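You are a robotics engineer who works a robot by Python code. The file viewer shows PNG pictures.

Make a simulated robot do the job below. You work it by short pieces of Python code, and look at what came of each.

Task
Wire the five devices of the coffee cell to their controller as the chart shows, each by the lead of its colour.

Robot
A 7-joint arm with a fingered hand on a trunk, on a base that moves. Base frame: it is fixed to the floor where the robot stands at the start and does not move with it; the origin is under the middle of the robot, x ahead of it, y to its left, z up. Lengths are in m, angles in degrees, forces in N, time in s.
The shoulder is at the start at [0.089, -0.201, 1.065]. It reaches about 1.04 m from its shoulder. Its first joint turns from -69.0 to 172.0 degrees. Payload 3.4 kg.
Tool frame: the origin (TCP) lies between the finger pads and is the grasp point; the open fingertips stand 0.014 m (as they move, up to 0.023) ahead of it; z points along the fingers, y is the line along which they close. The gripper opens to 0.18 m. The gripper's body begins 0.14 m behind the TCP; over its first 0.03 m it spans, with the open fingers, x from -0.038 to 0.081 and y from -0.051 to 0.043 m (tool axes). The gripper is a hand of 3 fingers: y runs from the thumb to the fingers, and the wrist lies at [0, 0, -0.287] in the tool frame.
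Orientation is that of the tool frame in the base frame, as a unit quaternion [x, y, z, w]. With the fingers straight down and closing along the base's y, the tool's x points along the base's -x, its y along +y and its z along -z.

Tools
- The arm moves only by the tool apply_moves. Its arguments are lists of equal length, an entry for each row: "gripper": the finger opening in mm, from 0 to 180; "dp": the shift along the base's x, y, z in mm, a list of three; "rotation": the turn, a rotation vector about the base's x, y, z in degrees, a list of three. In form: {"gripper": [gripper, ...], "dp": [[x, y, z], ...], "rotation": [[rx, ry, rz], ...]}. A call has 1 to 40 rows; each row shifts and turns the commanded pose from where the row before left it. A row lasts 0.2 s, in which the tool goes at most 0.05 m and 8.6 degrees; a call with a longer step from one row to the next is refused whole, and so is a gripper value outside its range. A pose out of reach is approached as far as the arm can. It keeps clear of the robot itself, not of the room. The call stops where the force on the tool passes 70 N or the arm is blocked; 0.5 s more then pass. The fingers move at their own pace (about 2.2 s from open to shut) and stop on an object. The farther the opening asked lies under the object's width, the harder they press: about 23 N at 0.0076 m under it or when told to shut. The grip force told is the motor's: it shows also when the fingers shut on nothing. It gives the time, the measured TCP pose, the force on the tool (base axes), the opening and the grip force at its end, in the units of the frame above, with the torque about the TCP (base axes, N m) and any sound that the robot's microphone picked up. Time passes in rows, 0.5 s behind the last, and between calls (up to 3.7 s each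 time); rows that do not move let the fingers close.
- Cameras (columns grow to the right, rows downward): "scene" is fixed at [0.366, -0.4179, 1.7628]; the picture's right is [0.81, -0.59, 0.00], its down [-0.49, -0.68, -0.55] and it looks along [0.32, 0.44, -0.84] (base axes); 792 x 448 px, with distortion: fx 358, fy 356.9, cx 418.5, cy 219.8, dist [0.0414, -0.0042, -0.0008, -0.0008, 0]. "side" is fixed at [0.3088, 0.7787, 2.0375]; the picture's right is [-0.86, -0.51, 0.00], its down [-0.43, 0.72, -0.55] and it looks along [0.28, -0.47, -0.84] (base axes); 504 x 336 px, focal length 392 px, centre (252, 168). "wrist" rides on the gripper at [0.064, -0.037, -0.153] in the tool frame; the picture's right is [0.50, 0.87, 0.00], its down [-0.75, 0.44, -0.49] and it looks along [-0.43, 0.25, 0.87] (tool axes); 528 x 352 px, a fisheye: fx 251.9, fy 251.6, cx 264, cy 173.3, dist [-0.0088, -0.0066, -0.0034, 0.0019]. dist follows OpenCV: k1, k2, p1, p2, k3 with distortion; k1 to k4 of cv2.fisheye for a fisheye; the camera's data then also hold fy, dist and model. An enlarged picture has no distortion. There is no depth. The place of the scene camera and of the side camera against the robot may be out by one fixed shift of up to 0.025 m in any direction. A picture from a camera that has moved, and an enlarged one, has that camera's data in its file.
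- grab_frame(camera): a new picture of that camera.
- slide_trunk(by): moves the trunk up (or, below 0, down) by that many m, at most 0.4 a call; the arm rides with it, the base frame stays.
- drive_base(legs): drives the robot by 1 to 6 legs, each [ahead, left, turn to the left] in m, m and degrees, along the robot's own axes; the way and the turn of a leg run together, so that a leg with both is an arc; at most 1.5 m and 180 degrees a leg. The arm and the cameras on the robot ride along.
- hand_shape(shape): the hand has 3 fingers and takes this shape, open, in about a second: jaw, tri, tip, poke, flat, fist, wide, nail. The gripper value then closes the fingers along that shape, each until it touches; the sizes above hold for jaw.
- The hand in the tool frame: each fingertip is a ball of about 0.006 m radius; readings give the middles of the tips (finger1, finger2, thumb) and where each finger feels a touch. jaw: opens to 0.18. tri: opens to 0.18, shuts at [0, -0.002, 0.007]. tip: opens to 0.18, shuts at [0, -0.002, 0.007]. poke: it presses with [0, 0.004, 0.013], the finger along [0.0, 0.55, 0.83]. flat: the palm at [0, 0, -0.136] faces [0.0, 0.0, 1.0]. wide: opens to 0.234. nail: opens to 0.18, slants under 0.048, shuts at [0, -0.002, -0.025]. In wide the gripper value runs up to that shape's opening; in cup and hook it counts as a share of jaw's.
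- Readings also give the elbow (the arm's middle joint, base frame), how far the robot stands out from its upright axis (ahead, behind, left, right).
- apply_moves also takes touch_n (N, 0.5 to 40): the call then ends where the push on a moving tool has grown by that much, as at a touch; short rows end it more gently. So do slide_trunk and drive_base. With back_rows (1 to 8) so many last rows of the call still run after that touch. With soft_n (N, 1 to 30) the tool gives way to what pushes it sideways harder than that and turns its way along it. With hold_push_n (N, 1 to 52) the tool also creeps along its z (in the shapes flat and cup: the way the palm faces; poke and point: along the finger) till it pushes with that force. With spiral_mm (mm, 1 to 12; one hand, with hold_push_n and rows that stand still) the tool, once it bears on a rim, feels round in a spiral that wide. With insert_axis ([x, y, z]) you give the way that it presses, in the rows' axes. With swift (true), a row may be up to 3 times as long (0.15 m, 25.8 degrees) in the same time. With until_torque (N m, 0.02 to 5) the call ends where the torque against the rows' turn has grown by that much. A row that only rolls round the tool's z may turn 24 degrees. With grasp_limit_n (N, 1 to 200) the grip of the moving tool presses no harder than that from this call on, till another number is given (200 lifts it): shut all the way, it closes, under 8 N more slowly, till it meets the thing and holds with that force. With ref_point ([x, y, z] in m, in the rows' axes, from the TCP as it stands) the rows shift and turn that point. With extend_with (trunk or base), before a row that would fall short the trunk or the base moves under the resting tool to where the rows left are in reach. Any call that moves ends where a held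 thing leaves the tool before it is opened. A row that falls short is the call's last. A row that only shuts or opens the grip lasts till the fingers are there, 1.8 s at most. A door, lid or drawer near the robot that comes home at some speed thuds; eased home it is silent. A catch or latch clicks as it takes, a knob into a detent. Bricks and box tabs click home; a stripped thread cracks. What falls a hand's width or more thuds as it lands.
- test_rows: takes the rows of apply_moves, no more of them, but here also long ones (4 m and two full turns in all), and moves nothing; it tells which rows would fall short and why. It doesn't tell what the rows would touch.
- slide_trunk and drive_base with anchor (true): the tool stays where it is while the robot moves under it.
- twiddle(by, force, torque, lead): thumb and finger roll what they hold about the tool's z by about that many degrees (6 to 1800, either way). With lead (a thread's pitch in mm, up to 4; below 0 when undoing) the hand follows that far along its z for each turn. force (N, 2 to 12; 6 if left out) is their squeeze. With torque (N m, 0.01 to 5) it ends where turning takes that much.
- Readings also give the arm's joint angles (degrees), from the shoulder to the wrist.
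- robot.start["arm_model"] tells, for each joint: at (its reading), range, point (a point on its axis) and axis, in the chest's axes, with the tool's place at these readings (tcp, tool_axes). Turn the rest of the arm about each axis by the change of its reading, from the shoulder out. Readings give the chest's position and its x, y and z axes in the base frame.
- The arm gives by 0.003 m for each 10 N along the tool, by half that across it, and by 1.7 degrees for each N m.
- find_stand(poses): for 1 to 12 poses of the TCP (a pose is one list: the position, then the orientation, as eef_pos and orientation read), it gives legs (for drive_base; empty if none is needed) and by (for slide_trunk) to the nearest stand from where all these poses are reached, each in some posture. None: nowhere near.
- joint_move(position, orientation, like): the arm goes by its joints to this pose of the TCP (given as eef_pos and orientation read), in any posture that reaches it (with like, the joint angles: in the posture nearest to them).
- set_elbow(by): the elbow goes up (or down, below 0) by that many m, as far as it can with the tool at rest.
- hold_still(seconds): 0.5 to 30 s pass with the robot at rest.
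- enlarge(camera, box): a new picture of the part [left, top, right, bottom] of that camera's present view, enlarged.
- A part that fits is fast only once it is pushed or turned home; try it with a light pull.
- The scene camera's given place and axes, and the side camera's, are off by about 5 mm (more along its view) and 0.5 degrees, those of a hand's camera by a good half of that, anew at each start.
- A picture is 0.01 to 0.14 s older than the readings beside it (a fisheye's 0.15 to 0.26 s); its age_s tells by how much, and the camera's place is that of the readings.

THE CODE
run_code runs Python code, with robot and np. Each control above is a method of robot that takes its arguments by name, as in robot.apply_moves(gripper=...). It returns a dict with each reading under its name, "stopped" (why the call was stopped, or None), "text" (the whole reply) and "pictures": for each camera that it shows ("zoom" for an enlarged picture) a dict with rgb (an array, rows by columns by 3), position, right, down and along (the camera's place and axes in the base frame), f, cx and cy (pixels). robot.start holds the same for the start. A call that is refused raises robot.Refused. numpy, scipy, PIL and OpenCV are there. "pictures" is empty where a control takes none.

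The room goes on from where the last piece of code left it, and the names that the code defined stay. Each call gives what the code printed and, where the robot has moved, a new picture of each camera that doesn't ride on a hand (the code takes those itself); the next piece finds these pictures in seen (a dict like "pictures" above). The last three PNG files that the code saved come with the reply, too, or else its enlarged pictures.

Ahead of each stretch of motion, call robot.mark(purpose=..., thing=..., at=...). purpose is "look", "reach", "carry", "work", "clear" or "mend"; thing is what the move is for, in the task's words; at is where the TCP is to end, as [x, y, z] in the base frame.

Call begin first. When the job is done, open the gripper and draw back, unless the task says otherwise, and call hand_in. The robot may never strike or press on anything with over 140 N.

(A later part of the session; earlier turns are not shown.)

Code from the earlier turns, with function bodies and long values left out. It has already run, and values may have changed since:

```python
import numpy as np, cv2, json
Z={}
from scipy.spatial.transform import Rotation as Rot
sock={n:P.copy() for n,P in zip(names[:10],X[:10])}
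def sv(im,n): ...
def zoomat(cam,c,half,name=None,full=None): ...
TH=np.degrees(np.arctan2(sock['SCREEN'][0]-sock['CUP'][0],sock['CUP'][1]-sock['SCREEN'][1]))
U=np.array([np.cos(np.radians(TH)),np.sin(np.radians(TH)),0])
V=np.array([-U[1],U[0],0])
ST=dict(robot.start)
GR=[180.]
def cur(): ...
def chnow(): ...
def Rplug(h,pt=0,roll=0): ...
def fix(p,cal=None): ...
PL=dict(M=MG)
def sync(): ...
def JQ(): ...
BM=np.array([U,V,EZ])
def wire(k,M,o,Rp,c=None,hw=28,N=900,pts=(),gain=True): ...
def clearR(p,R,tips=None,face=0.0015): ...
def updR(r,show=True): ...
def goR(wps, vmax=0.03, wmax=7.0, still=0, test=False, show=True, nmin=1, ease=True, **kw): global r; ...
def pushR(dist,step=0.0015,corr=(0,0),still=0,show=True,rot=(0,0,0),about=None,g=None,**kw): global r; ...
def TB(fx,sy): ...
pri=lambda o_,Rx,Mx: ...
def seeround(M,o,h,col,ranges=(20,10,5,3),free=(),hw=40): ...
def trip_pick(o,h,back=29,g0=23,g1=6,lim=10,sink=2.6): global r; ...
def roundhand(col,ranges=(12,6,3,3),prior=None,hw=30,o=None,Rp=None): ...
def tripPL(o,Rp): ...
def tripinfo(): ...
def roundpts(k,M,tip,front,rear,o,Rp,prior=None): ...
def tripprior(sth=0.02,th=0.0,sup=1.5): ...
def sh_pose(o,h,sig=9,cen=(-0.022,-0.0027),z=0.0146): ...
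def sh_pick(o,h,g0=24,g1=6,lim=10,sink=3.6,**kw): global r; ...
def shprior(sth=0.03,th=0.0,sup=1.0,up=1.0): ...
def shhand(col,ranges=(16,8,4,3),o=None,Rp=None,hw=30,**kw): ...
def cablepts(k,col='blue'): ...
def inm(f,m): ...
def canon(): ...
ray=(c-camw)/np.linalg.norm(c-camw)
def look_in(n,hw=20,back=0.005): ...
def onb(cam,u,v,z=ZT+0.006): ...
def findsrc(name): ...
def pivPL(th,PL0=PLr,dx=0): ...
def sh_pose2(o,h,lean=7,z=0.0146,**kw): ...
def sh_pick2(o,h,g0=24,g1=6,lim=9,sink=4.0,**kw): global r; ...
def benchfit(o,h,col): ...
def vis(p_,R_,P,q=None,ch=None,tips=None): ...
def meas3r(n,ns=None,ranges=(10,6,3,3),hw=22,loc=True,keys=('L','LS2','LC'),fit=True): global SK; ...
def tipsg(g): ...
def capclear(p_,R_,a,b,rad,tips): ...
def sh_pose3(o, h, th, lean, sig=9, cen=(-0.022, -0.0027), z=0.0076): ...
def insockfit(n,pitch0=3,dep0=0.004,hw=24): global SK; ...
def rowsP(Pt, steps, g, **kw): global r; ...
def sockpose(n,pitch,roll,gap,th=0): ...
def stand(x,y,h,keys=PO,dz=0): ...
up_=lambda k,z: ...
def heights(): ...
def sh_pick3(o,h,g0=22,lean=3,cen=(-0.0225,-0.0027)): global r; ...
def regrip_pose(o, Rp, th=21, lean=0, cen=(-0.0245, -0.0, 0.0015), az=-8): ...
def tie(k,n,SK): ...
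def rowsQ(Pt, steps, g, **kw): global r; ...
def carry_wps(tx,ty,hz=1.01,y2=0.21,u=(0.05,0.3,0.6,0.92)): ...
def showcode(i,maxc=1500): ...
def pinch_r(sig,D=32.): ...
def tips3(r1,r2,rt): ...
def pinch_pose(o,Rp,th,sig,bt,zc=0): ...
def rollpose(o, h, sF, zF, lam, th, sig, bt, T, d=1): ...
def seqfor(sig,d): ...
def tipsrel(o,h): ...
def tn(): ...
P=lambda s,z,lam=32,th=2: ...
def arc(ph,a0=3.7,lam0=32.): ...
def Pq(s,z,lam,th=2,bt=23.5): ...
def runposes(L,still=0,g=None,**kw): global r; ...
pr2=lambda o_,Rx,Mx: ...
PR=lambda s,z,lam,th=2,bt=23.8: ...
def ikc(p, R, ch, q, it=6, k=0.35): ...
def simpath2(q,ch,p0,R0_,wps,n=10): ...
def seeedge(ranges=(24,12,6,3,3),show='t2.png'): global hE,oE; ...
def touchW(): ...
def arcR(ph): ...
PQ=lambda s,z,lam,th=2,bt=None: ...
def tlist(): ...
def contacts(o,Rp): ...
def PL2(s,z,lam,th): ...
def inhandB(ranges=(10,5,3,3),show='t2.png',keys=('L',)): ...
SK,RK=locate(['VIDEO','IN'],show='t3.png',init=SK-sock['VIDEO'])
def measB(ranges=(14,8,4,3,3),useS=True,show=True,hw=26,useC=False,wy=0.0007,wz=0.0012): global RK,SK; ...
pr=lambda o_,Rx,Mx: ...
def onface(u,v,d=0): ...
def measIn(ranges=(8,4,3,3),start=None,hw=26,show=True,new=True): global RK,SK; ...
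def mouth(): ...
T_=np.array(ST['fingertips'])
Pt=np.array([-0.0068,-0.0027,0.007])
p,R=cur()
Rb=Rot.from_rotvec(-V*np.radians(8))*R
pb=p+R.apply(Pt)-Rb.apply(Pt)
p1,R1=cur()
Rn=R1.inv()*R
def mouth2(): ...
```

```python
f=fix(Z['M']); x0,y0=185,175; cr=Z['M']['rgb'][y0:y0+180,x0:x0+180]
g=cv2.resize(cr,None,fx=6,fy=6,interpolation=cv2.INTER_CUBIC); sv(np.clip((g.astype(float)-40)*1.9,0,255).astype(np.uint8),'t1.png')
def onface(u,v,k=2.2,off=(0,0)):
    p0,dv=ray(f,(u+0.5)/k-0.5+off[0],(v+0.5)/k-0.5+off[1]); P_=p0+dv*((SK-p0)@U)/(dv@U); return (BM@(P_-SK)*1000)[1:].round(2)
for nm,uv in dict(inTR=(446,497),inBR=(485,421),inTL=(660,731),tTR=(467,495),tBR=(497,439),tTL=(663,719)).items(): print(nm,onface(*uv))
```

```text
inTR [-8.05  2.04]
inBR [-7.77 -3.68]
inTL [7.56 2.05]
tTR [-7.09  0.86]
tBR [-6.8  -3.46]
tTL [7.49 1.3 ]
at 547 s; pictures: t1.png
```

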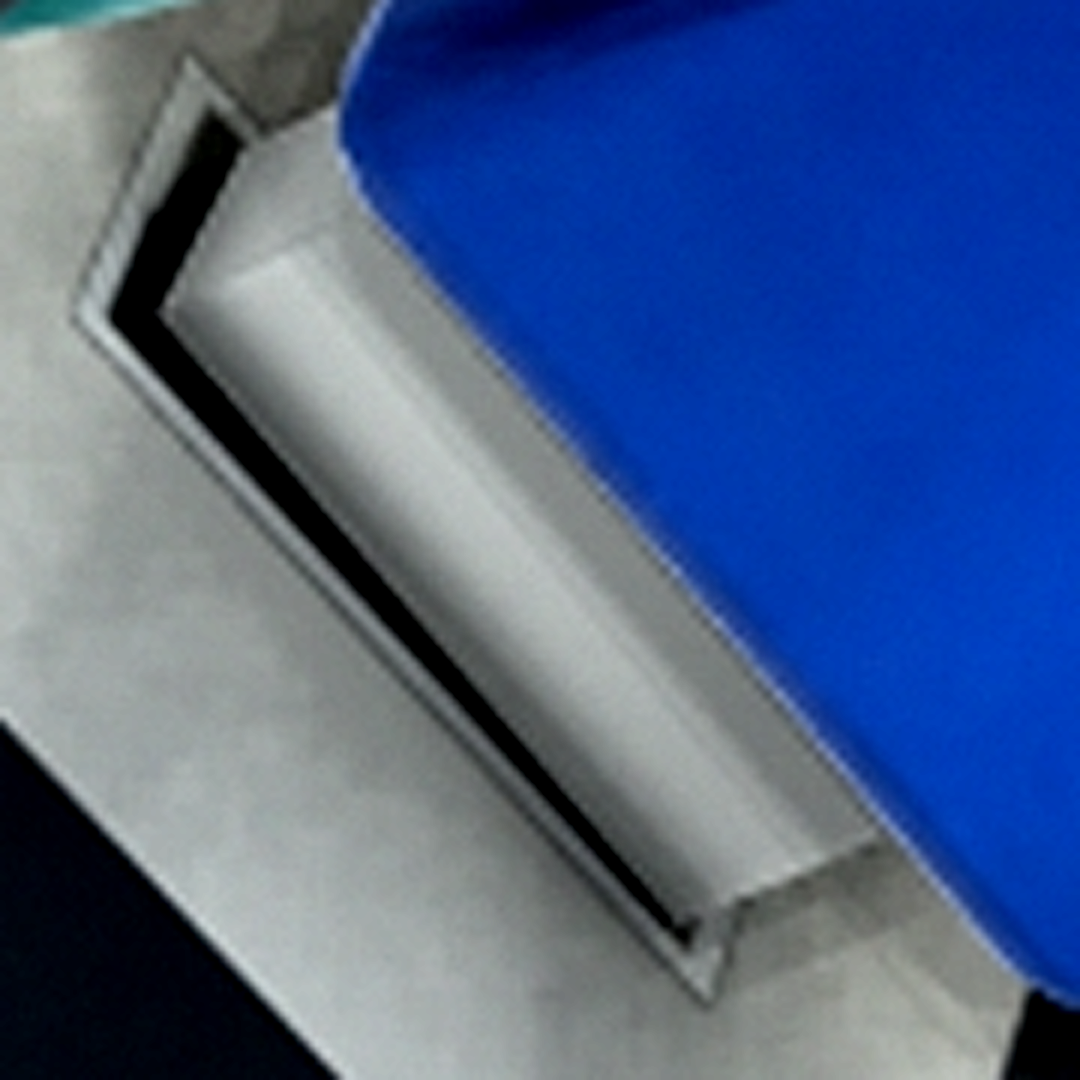

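```python
SK=sock['VIDEO']+np.array([2.2,-0.6,-0.6])@BM/1000
p,R=cur(); n=12; dp=[[0,0,0],(np.array([0.3,-0.4,0.1])@BM).tolist(),(np.array([0.7,-0.4,0.1])@BM).tolist()]+[(U*1.3).tolist()]*n
rv=[[0,0,0],(-U*0.7).tolist(),(-U*0.7).tolist()]+[[0,0,0]]*n
r=robot.apply_moves(gripper=[16.2]*len(dp),dp=dp,rotation=rv,grasp_limit_n=11,touch_n=11); GR[0]=16.2; updR(r)
print(r['text'].split('\n')[-1]); print([l for l in r['text'].split('\n') if 'sound' in l or 'click' in l]); print('F',(BM@np.array(r['ft_force'])).round(1),'moved',(BM@(cur()[0]-p)*1000).round(1))
sync(); c=SK-0.014*U; Z['L']=zoomat('wrist',c,56); Z['LS2']=zoomat('side',c,18)
sv(np.hstack([wire(k,None,c,Rplug(TH),c=c,hw=36,N=800) for k in ('L','LS2')]),'t1.png'); print(clearR(*cur()))
```

```text
stopped: stopped in row 15: the force on the tool changed by as much as was asked; the commanded pose now lies on the row's line, as far along as the tool got
clock: 550.8
eef_pos: [0.8551, 0.0977, 0.8466]
ft_force: [-6.8, -1.6, 1.3]
moment: [-0.02, 0.07, -0.06]
opening: 0.0188
grasp_force: 10.2
fingertips: [[0.0115, 0.0066, 0.006], [-0.009, 0.013, 0.0072], [0.0001, -0.0135, 0.006]]
touch: [[0.0071, 0.0036, 0.0076], [-0.007, 0.0087, 0.007], [-0.0023, -0.0114, 0.0074]]
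joint angles: [48.0, 95.0, -73.9, 71.2, -85.8, 54.8, 114.8]
elbow: [0.6311, -0.2093, 1.2818]
robot x, y, heading: [0.0455, -0.1415, 80.2]
heard: snap
B over bench 0.340 A 0.330
stopped in row 15: the force on the tool changed by as much as was asked; the commanded pose now lies on the row's line, as far along as the tool got
[]
F [-6.9 -0.8  1.3] moved [ 5.5 -0.5  1. ]
sync: moved [ 2.1 -0.4  0.8] deg 0.20
{'CTRL': (2.9, 1), 'table': 39.5, 'palm': 173.0, 'wrist': 197.8}
at 551 s; pictures: scene, side, t1.png
```

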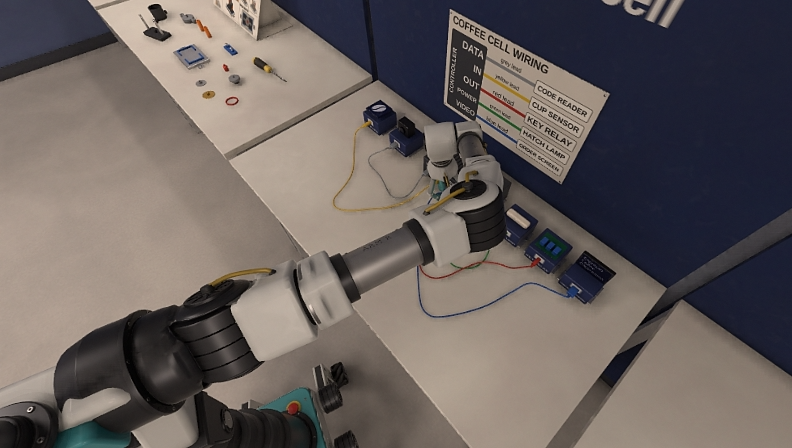

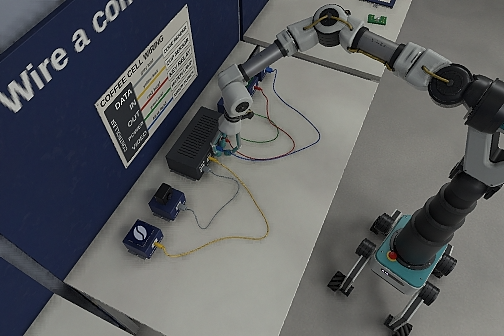

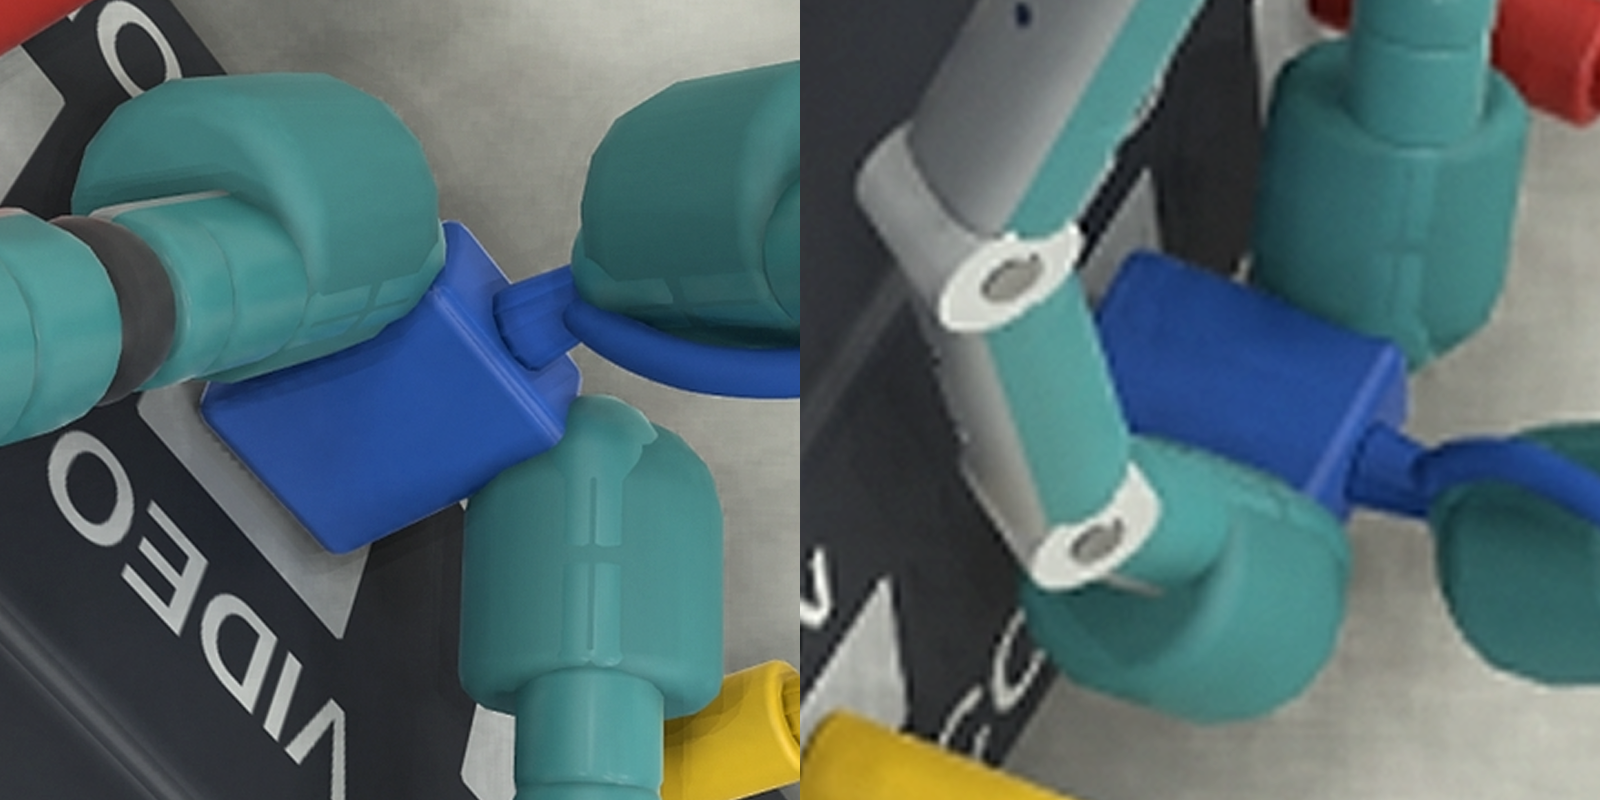

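```python
robot.mark(purpose='work',thing='light pull on the blue plug in VIDEO',at=[float(x) for x in cur()[0]-0.003*U])
pushR(-0.0088,step=0.002,still=2,corr=(-0.2,0.4),grasp_limit_n=8)
sync(); c=SK-0.014*U; Z['L']=zoomat('wrist',c,56); Z['LS2']=zoomat('side',c,18)
sv(np.hstack([wire(k,None,c,Rplug(TH),c=c,hw=36,N=800) for k in ('L','LS2')]),'t1.png')
```

```text
stopped: None
clock: 552.7
eef_pos: [0.852, 0.0976, 0.8477]
ft_force: [2.6, 0.9, 1.2]
mean force: [2.79, 1.42, 0.09]
moment: [0.01, -0.02, 0.02]
opening: 0.0153
grasp_force: 1.4
fingertips: [[0.0081, 0.0046, 0.006], [-0.013, 0.0113, 0.0086], [0.0005, -0.0153, 0.0073]]
touch: [-, [-0.0112, 0.0076, 0.0076], [-0.0017, -0.0105, 0.0074]]
joint angles: [47.7, 96.1, -73.7, 73.9, -87.4, 54.3, 117.2]
elbow: [0.6284, -0.2129, 1.2835]
robot x, y, heading: [0.0452, -0.1415, 80.2]
B over bench 0.341 A 0.330
F(in,left,up) [2.9 1.1 0.1] M [ 0.01 -0.02  0.02]
sync: moved [-0.4 -0.7 -0.6] deg 0.22
at 553 s; pictures: scene, side, t1.png
```

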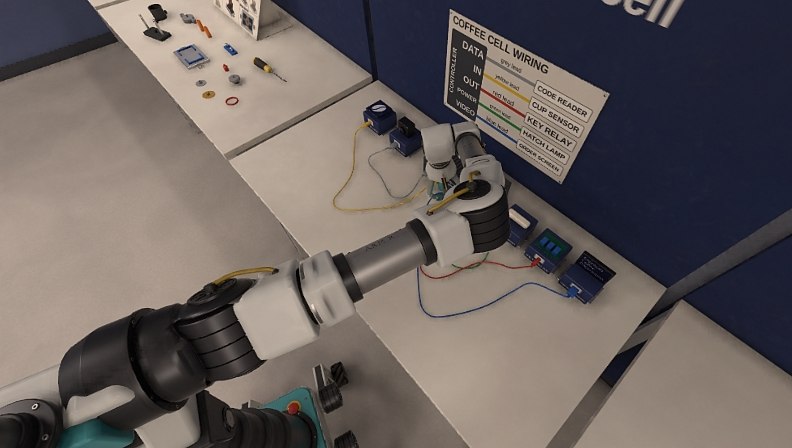

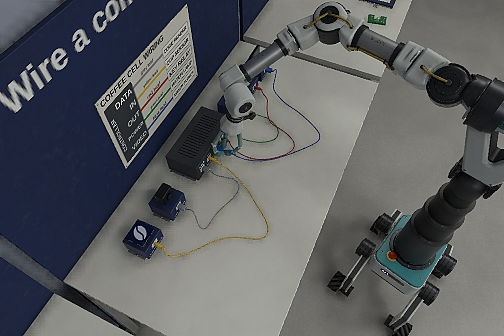

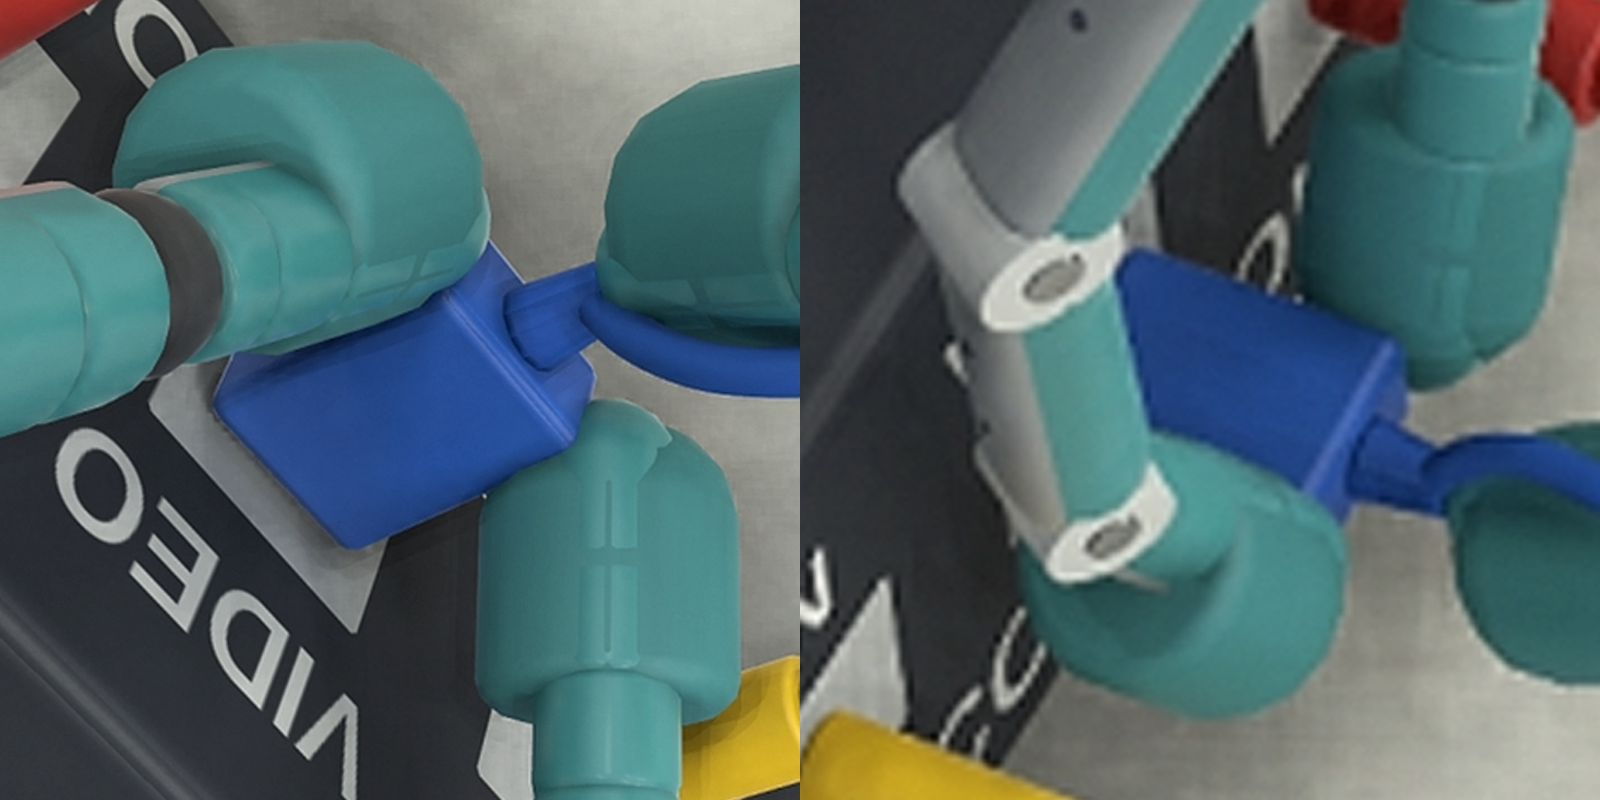

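```python
c=SK-0.08*U; Z['w1']=zoomat('side',c,45); w=robot.grab_frame(camera='wrist')['pictures']['wrist']
sv(cv2.resize(w['rgb'],None,fx=2,fy=2,interpolation=cv2.INTER_CUBIC),'t2.png'); sv(wire('w1',None,c,Rplug(TH),c=c,hw=130,N=900),'t1.png')
```

```text
at 553 s; pictures: t2.png, t1.png
```

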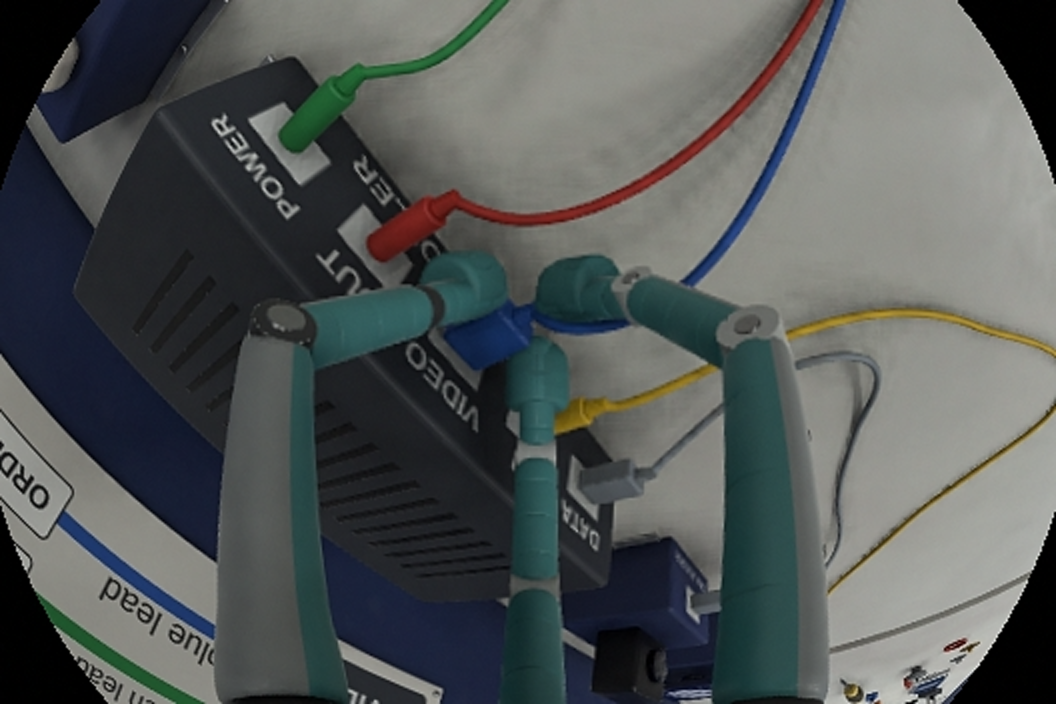

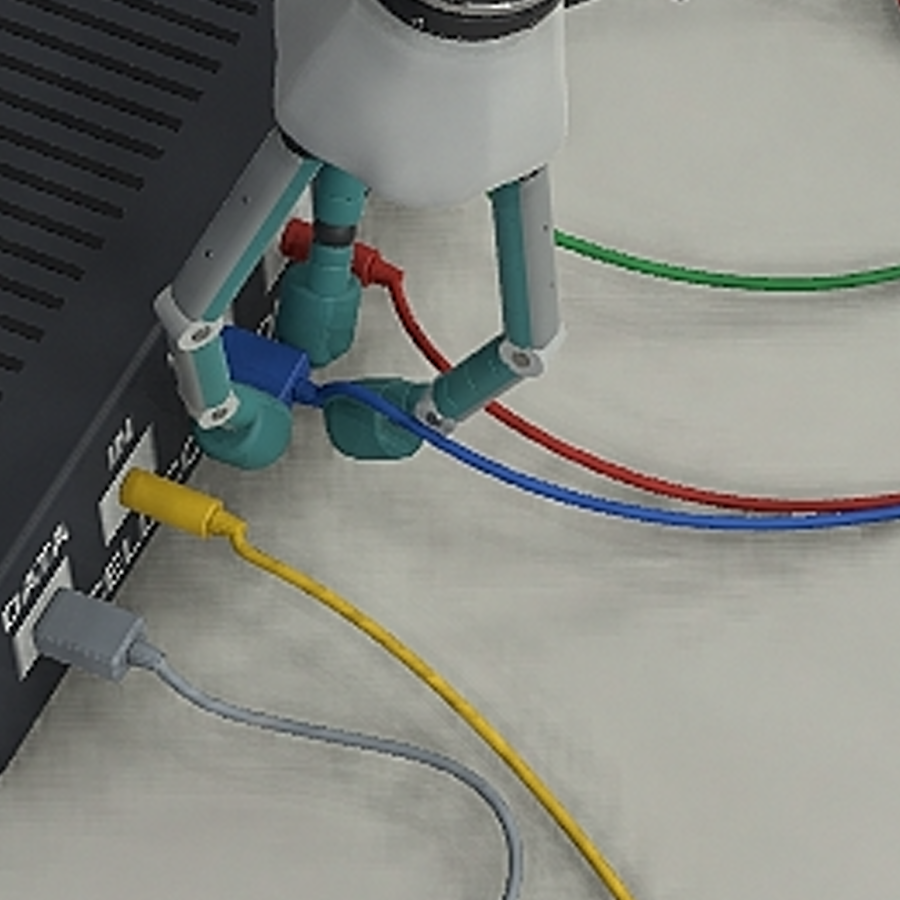

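```python
st=np.array([(0,0,0,20),(-2,0,0,25),(-3,-1,2,29),(-4,-3,5,32),(-5,-5,8,34),(-6,-7,13,36),(-8,-7,20,40),(-12,-4,28,48),(-14,0,30,58),(-10,0,15,64)],float)
p,R=cur(); q_=p.copy()
for s_ in st:
    q_=q_+s_[:3]@BM/1000; tp_=tipsg(s_[3]); print(clearR(q_,R,tips=tp_).get('CTRL'),[capclear(q_,R,SK+sock[n]-sock['VIDEO'],SK+sock[n]-sock['VIDEO']-0.042*U,0.006,tp_)[0] for n in ('IN','OUT')],end=' | ')
robot.mark(purpose='clear',thing='blue plug in the VIDEO socket',at=[float(x) for x in q_])
r=robot.apply_moves(gripper=st[:,3].tolist(),dp=(st[:,:3]@BM).tolist(),rotation=[[0,0,0]]*len(st),grasp_limit_n=1.5); GR[0]=st[-1,3]; updR(r)
Z['w1']=zoomat('side',c,45); w=robot.grab_frame(camera='wrist')['pictures']['wrist']
sv(cv2.resize(w['rgb'],None,fx=2,fy=2,interpolation=cv2.INTER_CUBIC),'t2.png'); sv(wire('w1',None,c,Rplug(TH),c=c,hw=130,N=900),'t1.png')
```

```text
(8.8, 1) [22.2, 12.6] | (8.9, 1) [19.8, 11.3] | (11.0, 1) [20.7, 10.9] | (15.1, 1) [25.2, 11.3] | None [33.4, 12.6] | None [46.0, 19.4] | None [63.4, 38.4] | None [87.2, 68.3] | None [114.1, 100.7] | None [129.2, 117.9] | stopped: None
clock: 555.6
eef_pos: [0.7911, 0.0657, 0.968]
ft_force: [-0.7, -0.1, 0.4]
moment: [0.0, -0.03, 0.01]
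opening: 0.0629
grasp_force: 0.0
fingertips: [[0.0327, 0.0192, 0.0071], [-0.0327, 0.0191, 0.0071], [0.0002, -0.0378, 0.0066]]
joint angles: [50.6, 110.6, -66.4, 93.4, -87.9, 64.4, 124.2]
elbow: [0.6037, -0.2825, 1.3535]
robot x, y, heading: [0.0452, -0.1416, 80.2]
B over bench 0.463 A 0.451
at 556 s; pictures: scene, side, t2.png, t1.png
```

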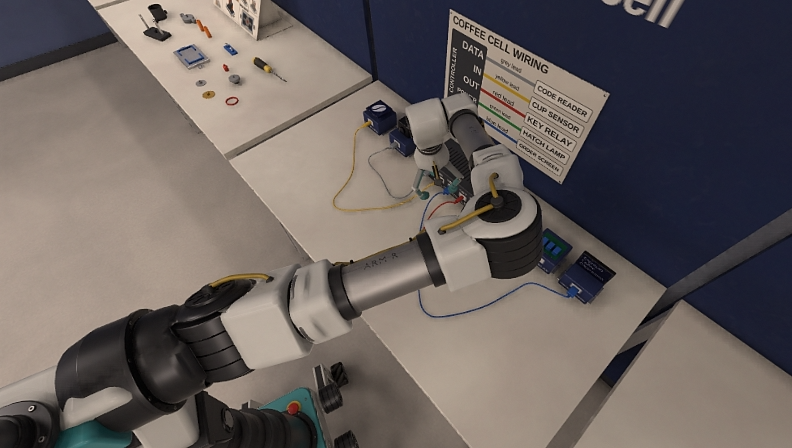

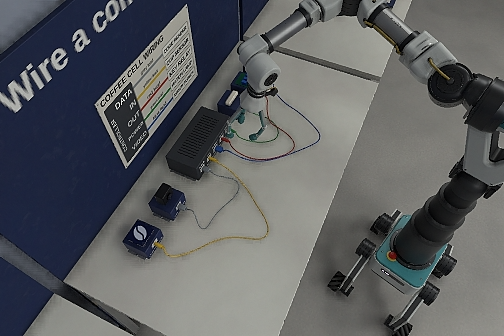

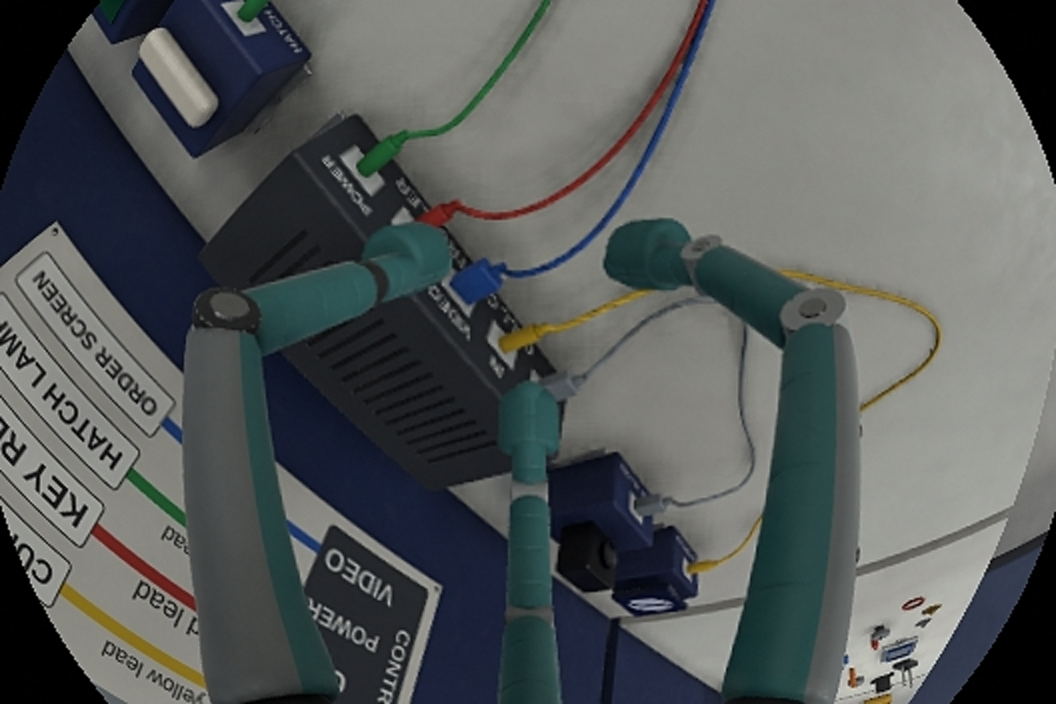

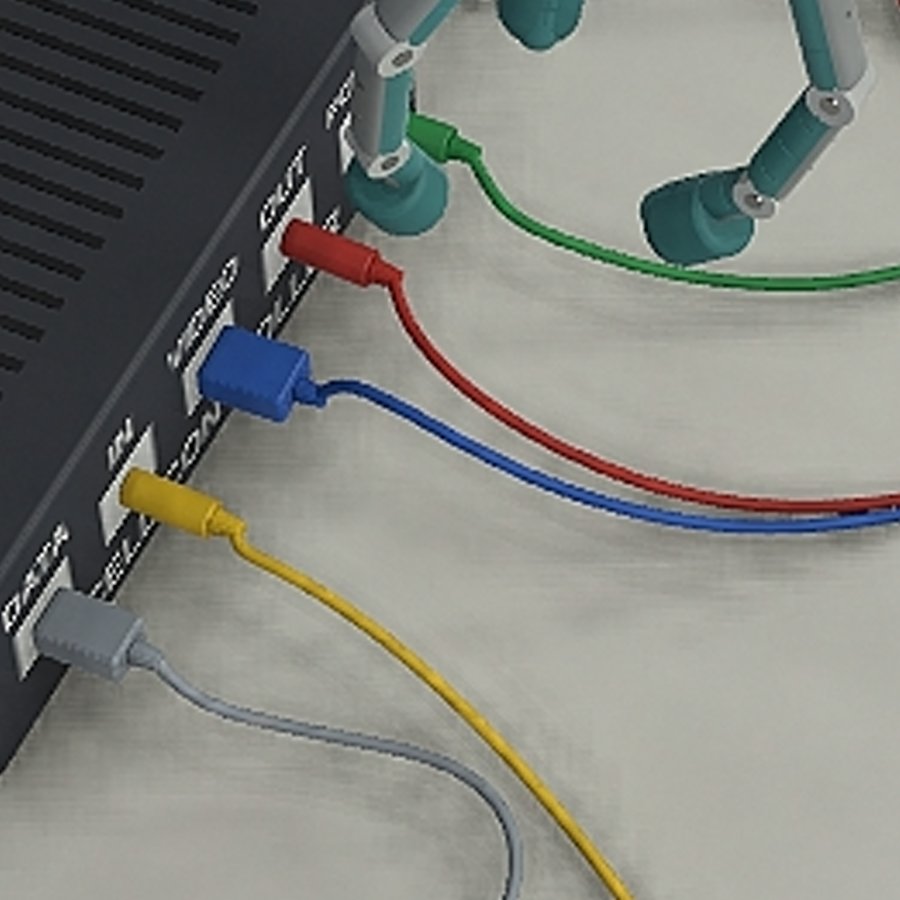

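```python
p,R=cur(); pe=np.array([0.56,0.17,1.02]); Re=Rot.from_euler('z',25,degrees=True)*R
wps=[(pe,Re,110)]; print(simpath2(JQ(),chnow(),p,R,[(pe,Re)]))
if goR(wps,vmax=0.04,test=True):
    robot.mark(purpose='clear',thing='the finished wiring',at=[float(x) for x in pe]); goR(wps,vmax=0.04)
names=['CUP','CODE','DATA','IN','VIDEO','OUT','POWER','LAMP','RELAY','SCREEN']
for cam,fn in (('side','t1.png'),('scene','t2.png')):
    T_=[]
    for n in names:
        c=sock[n]-0.012*U; Z['f']=zoomat(cam,c,16); T_.append(wire('f',None,c,Rplug(TH),c=c,hw=42,N=380))
    sv(np.vstack([np.hstack(T_[:5]),np.hstack(T_[5:])]),fn)
z=robot.enlarge(camera='scene',box=[430,0,630,190])['pictures']['zoom']; sv(cv2.resize(z['rgb'],None,fx=1.6,fy=1.6,interpolation=cv2.INTER_CUBIC),'t3.png')
```

```text
[(array([ 24., 103., -25., 118., -92.,  76., 136.]), 26, 7, np.float64(0.0), np.float64(1.35))]
9 every row is in reach
stopped: None
clock: 558.0
eef_pos: [0.5594, 0.1657, 1.0225]
ft_force: [-0.9, 0.8, -0.2]
moment: [-0.01, 0.01, -0.01]
opening: 0.1101
grasp_force: 0.0
fingertips: [[0.0532, 0.0309, 0.0073], [-0.0528, 0.0305, 0.007], [0.0001, -0.0615, 0.0071]]
joint angles: [50.2, 98.3, -44.8, 120.2, -95.1, 83.5, 136.3]
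elbow: [0.6273, -0.2206, 1.3081]
robot x, y, heading: [0.0452, -0.1415, 80.2]
B over bench 0.519 A 0.505
at 558 s; pictures: scene, side, t1.png, t2.png, t3.png
```

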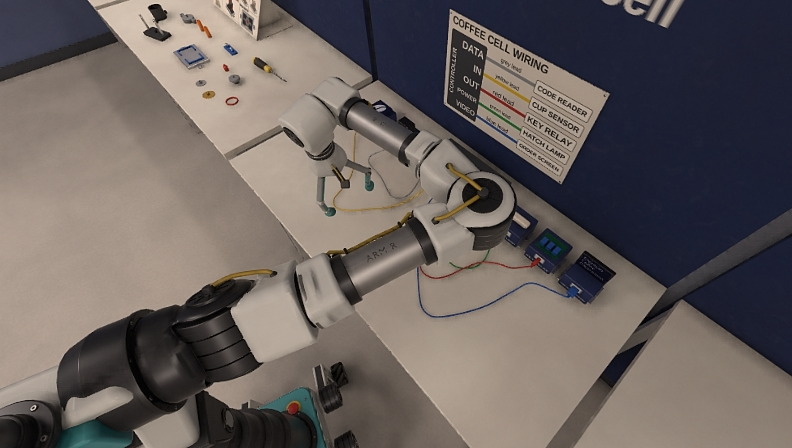

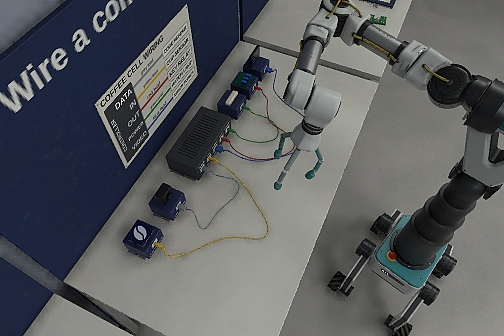

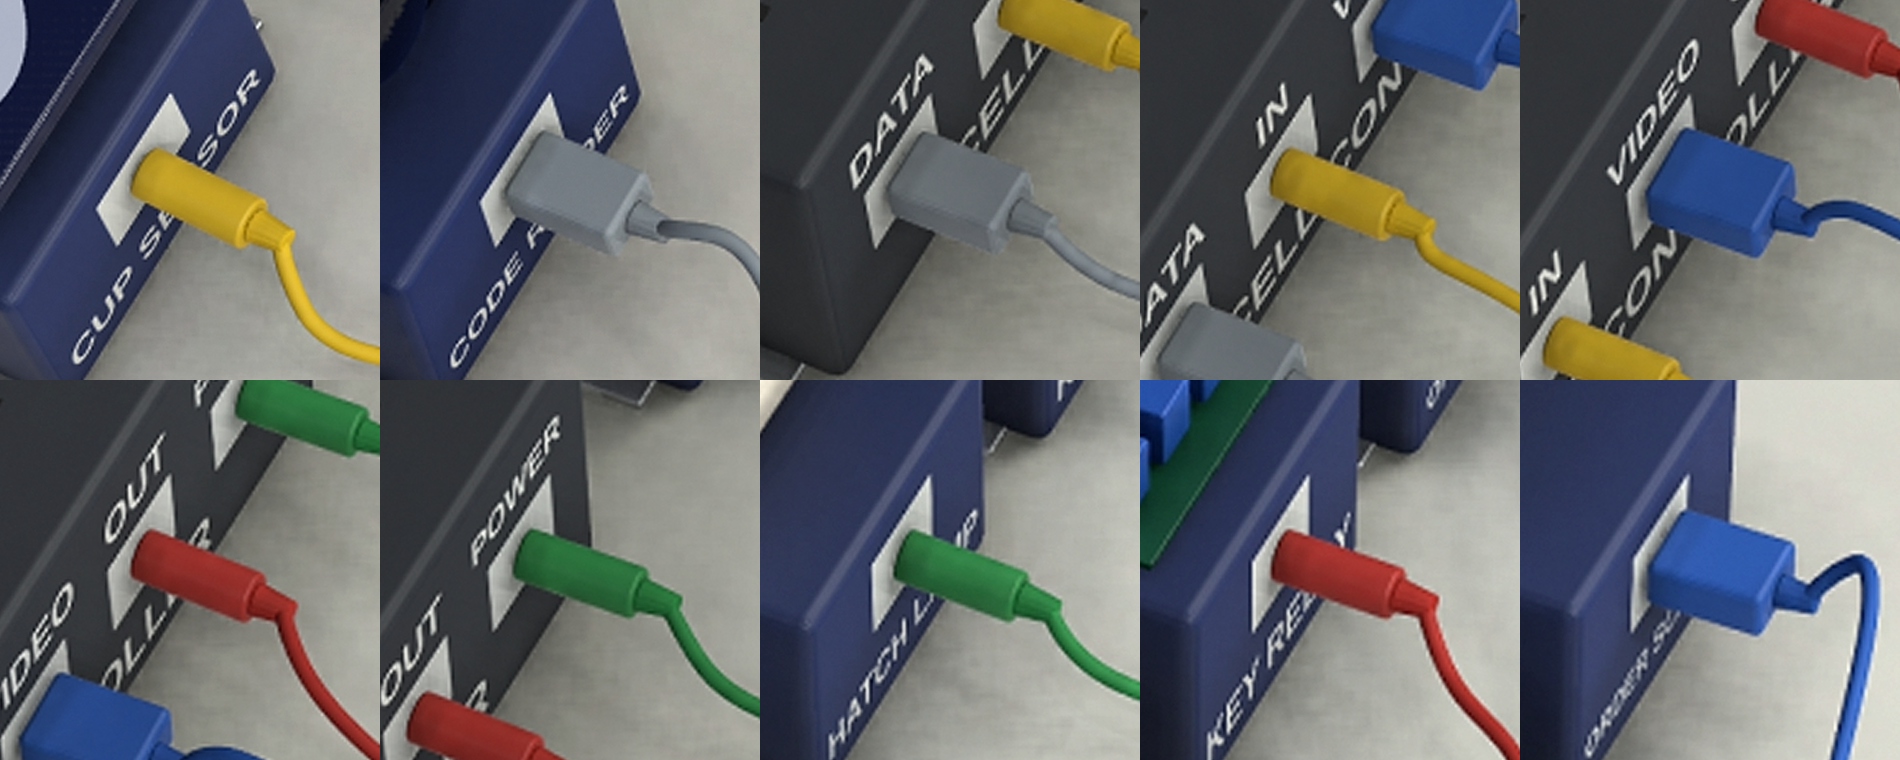

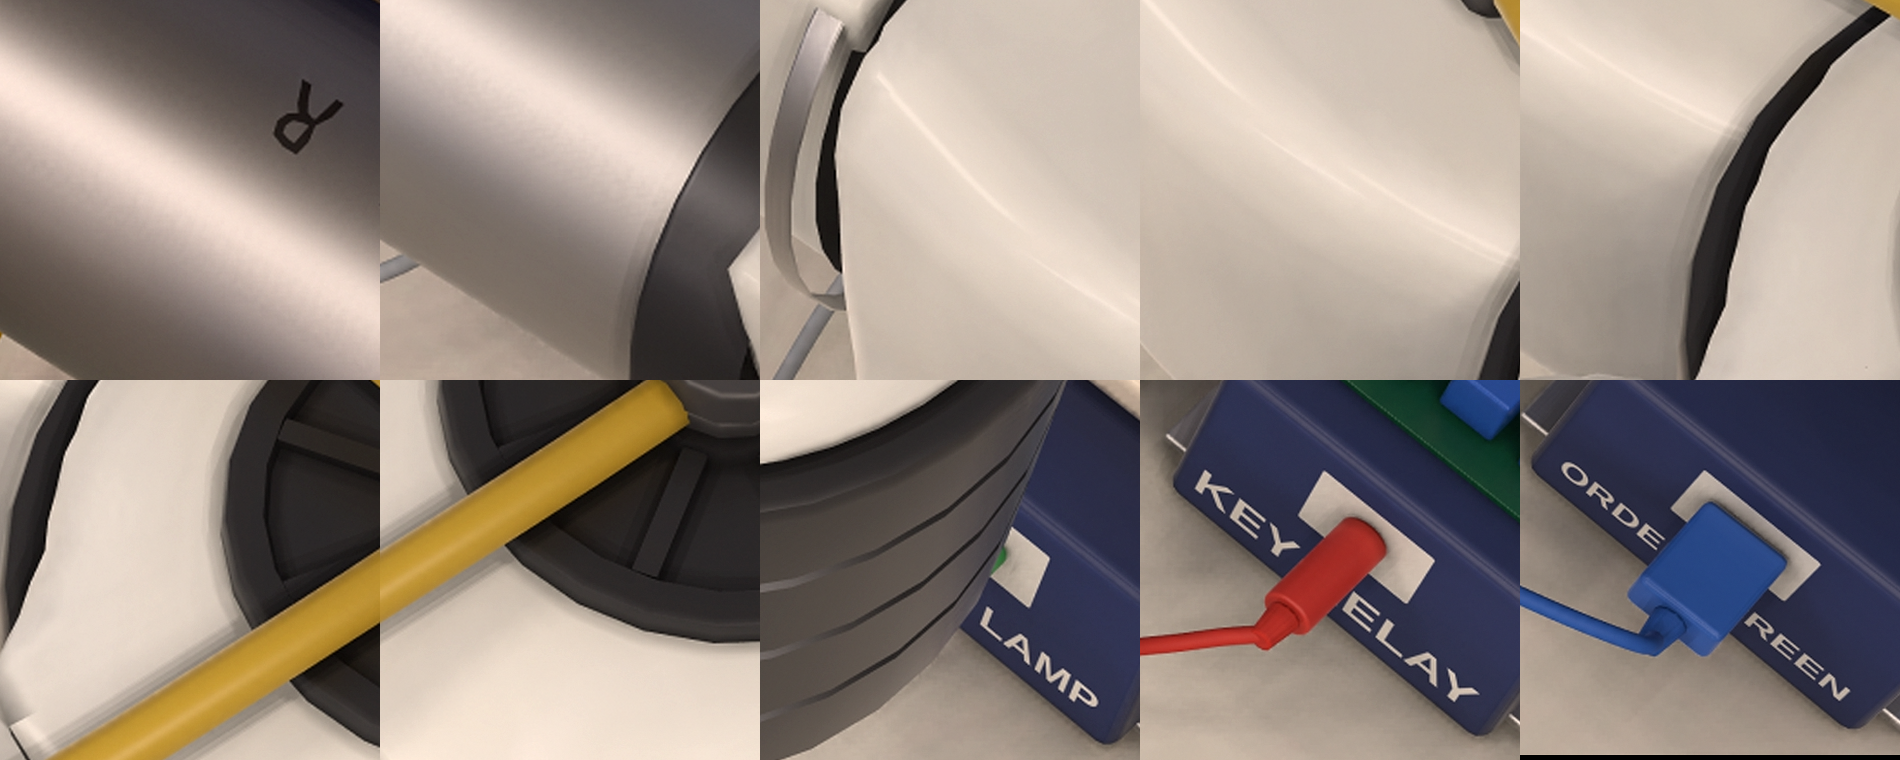

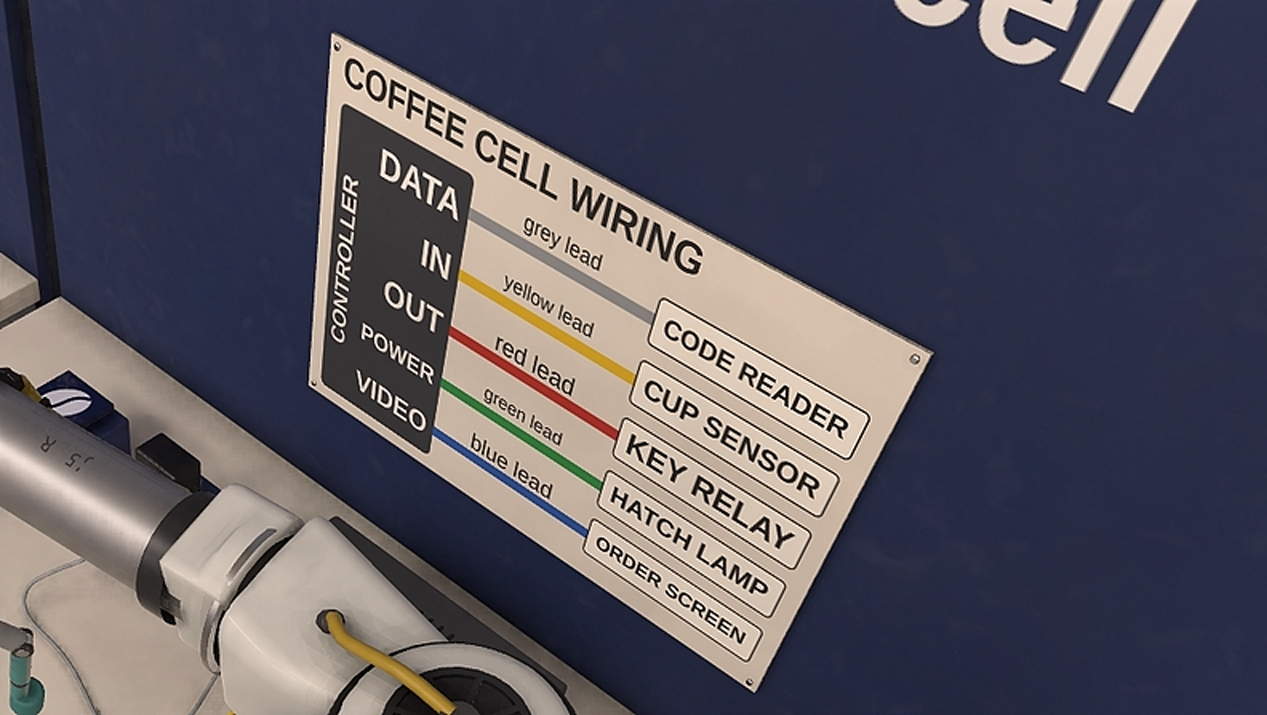

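```python
S_=robot.start['pictures']; N_={k:robot.grab_frame(camera=k)['pictures'][k]['rgb'] for k in ('scene','side')}
up2=lambda x,k:cv2.resize(x,None,fx=k,fy=k,interpolation=cv2.INTER_CUBIC)
sv(np.hstack([up2(S_['side']['rgb'],1.8),up2(N_['side'],1.8)]),'t1.png'); sv(np.hstack([up2(S_['scene']['rgb'],1.15),up2(N_['scene'],1.15)]),'t2.png')
```

```text
at 558 s; pictures: t1.png, t2.png
```

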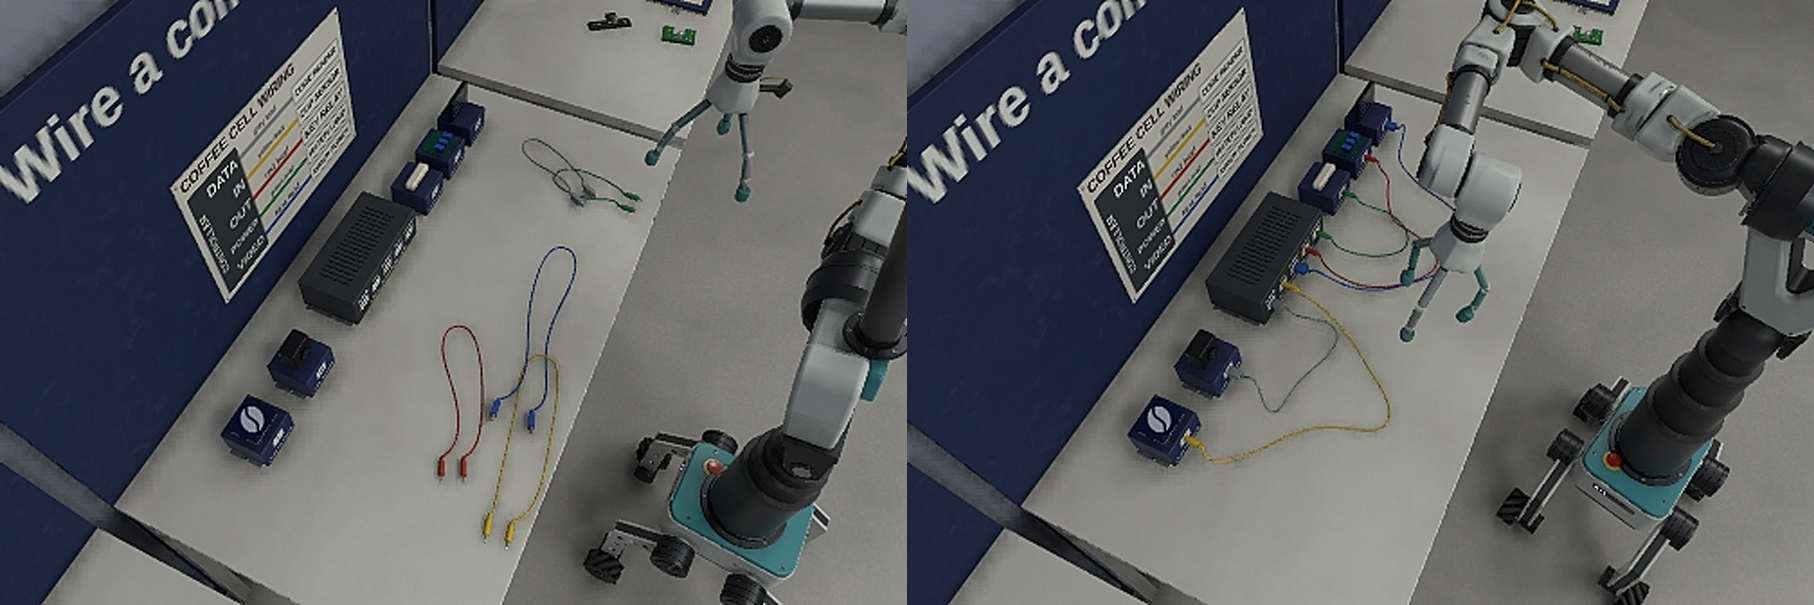

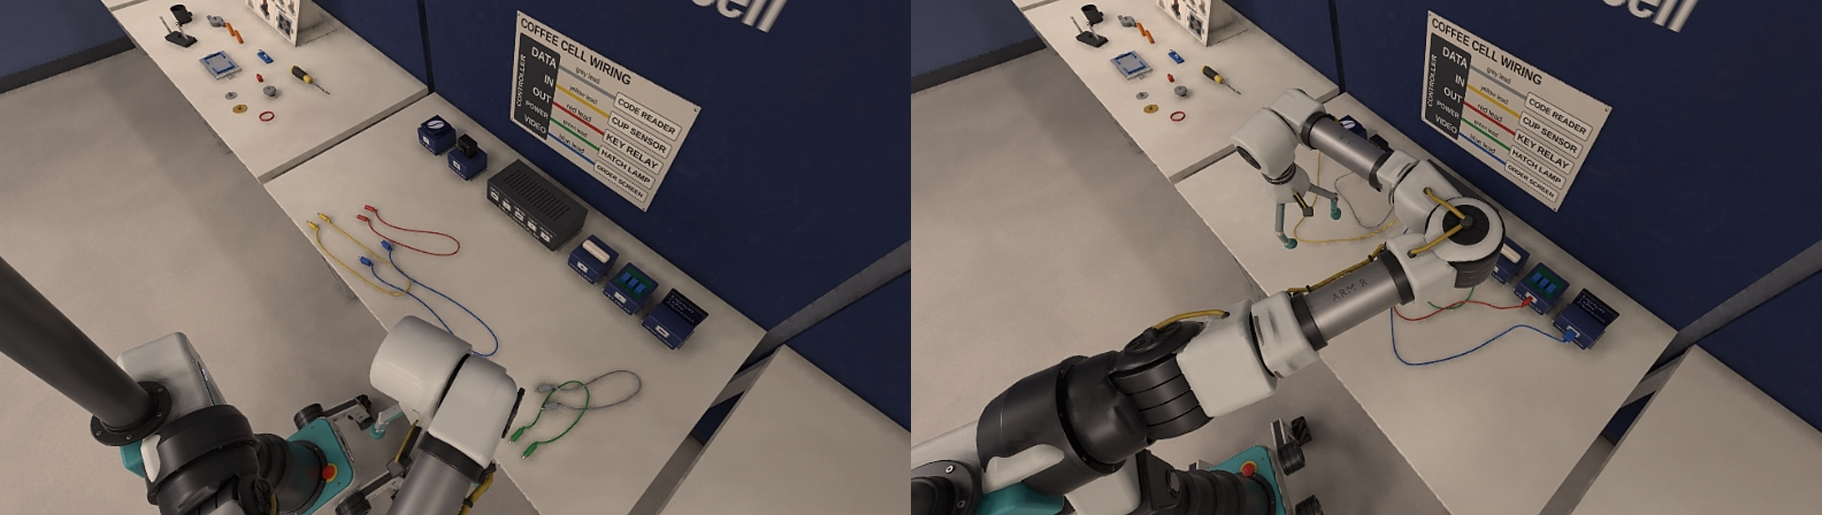

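Request:
hand_in()

```text
Handed in.
```

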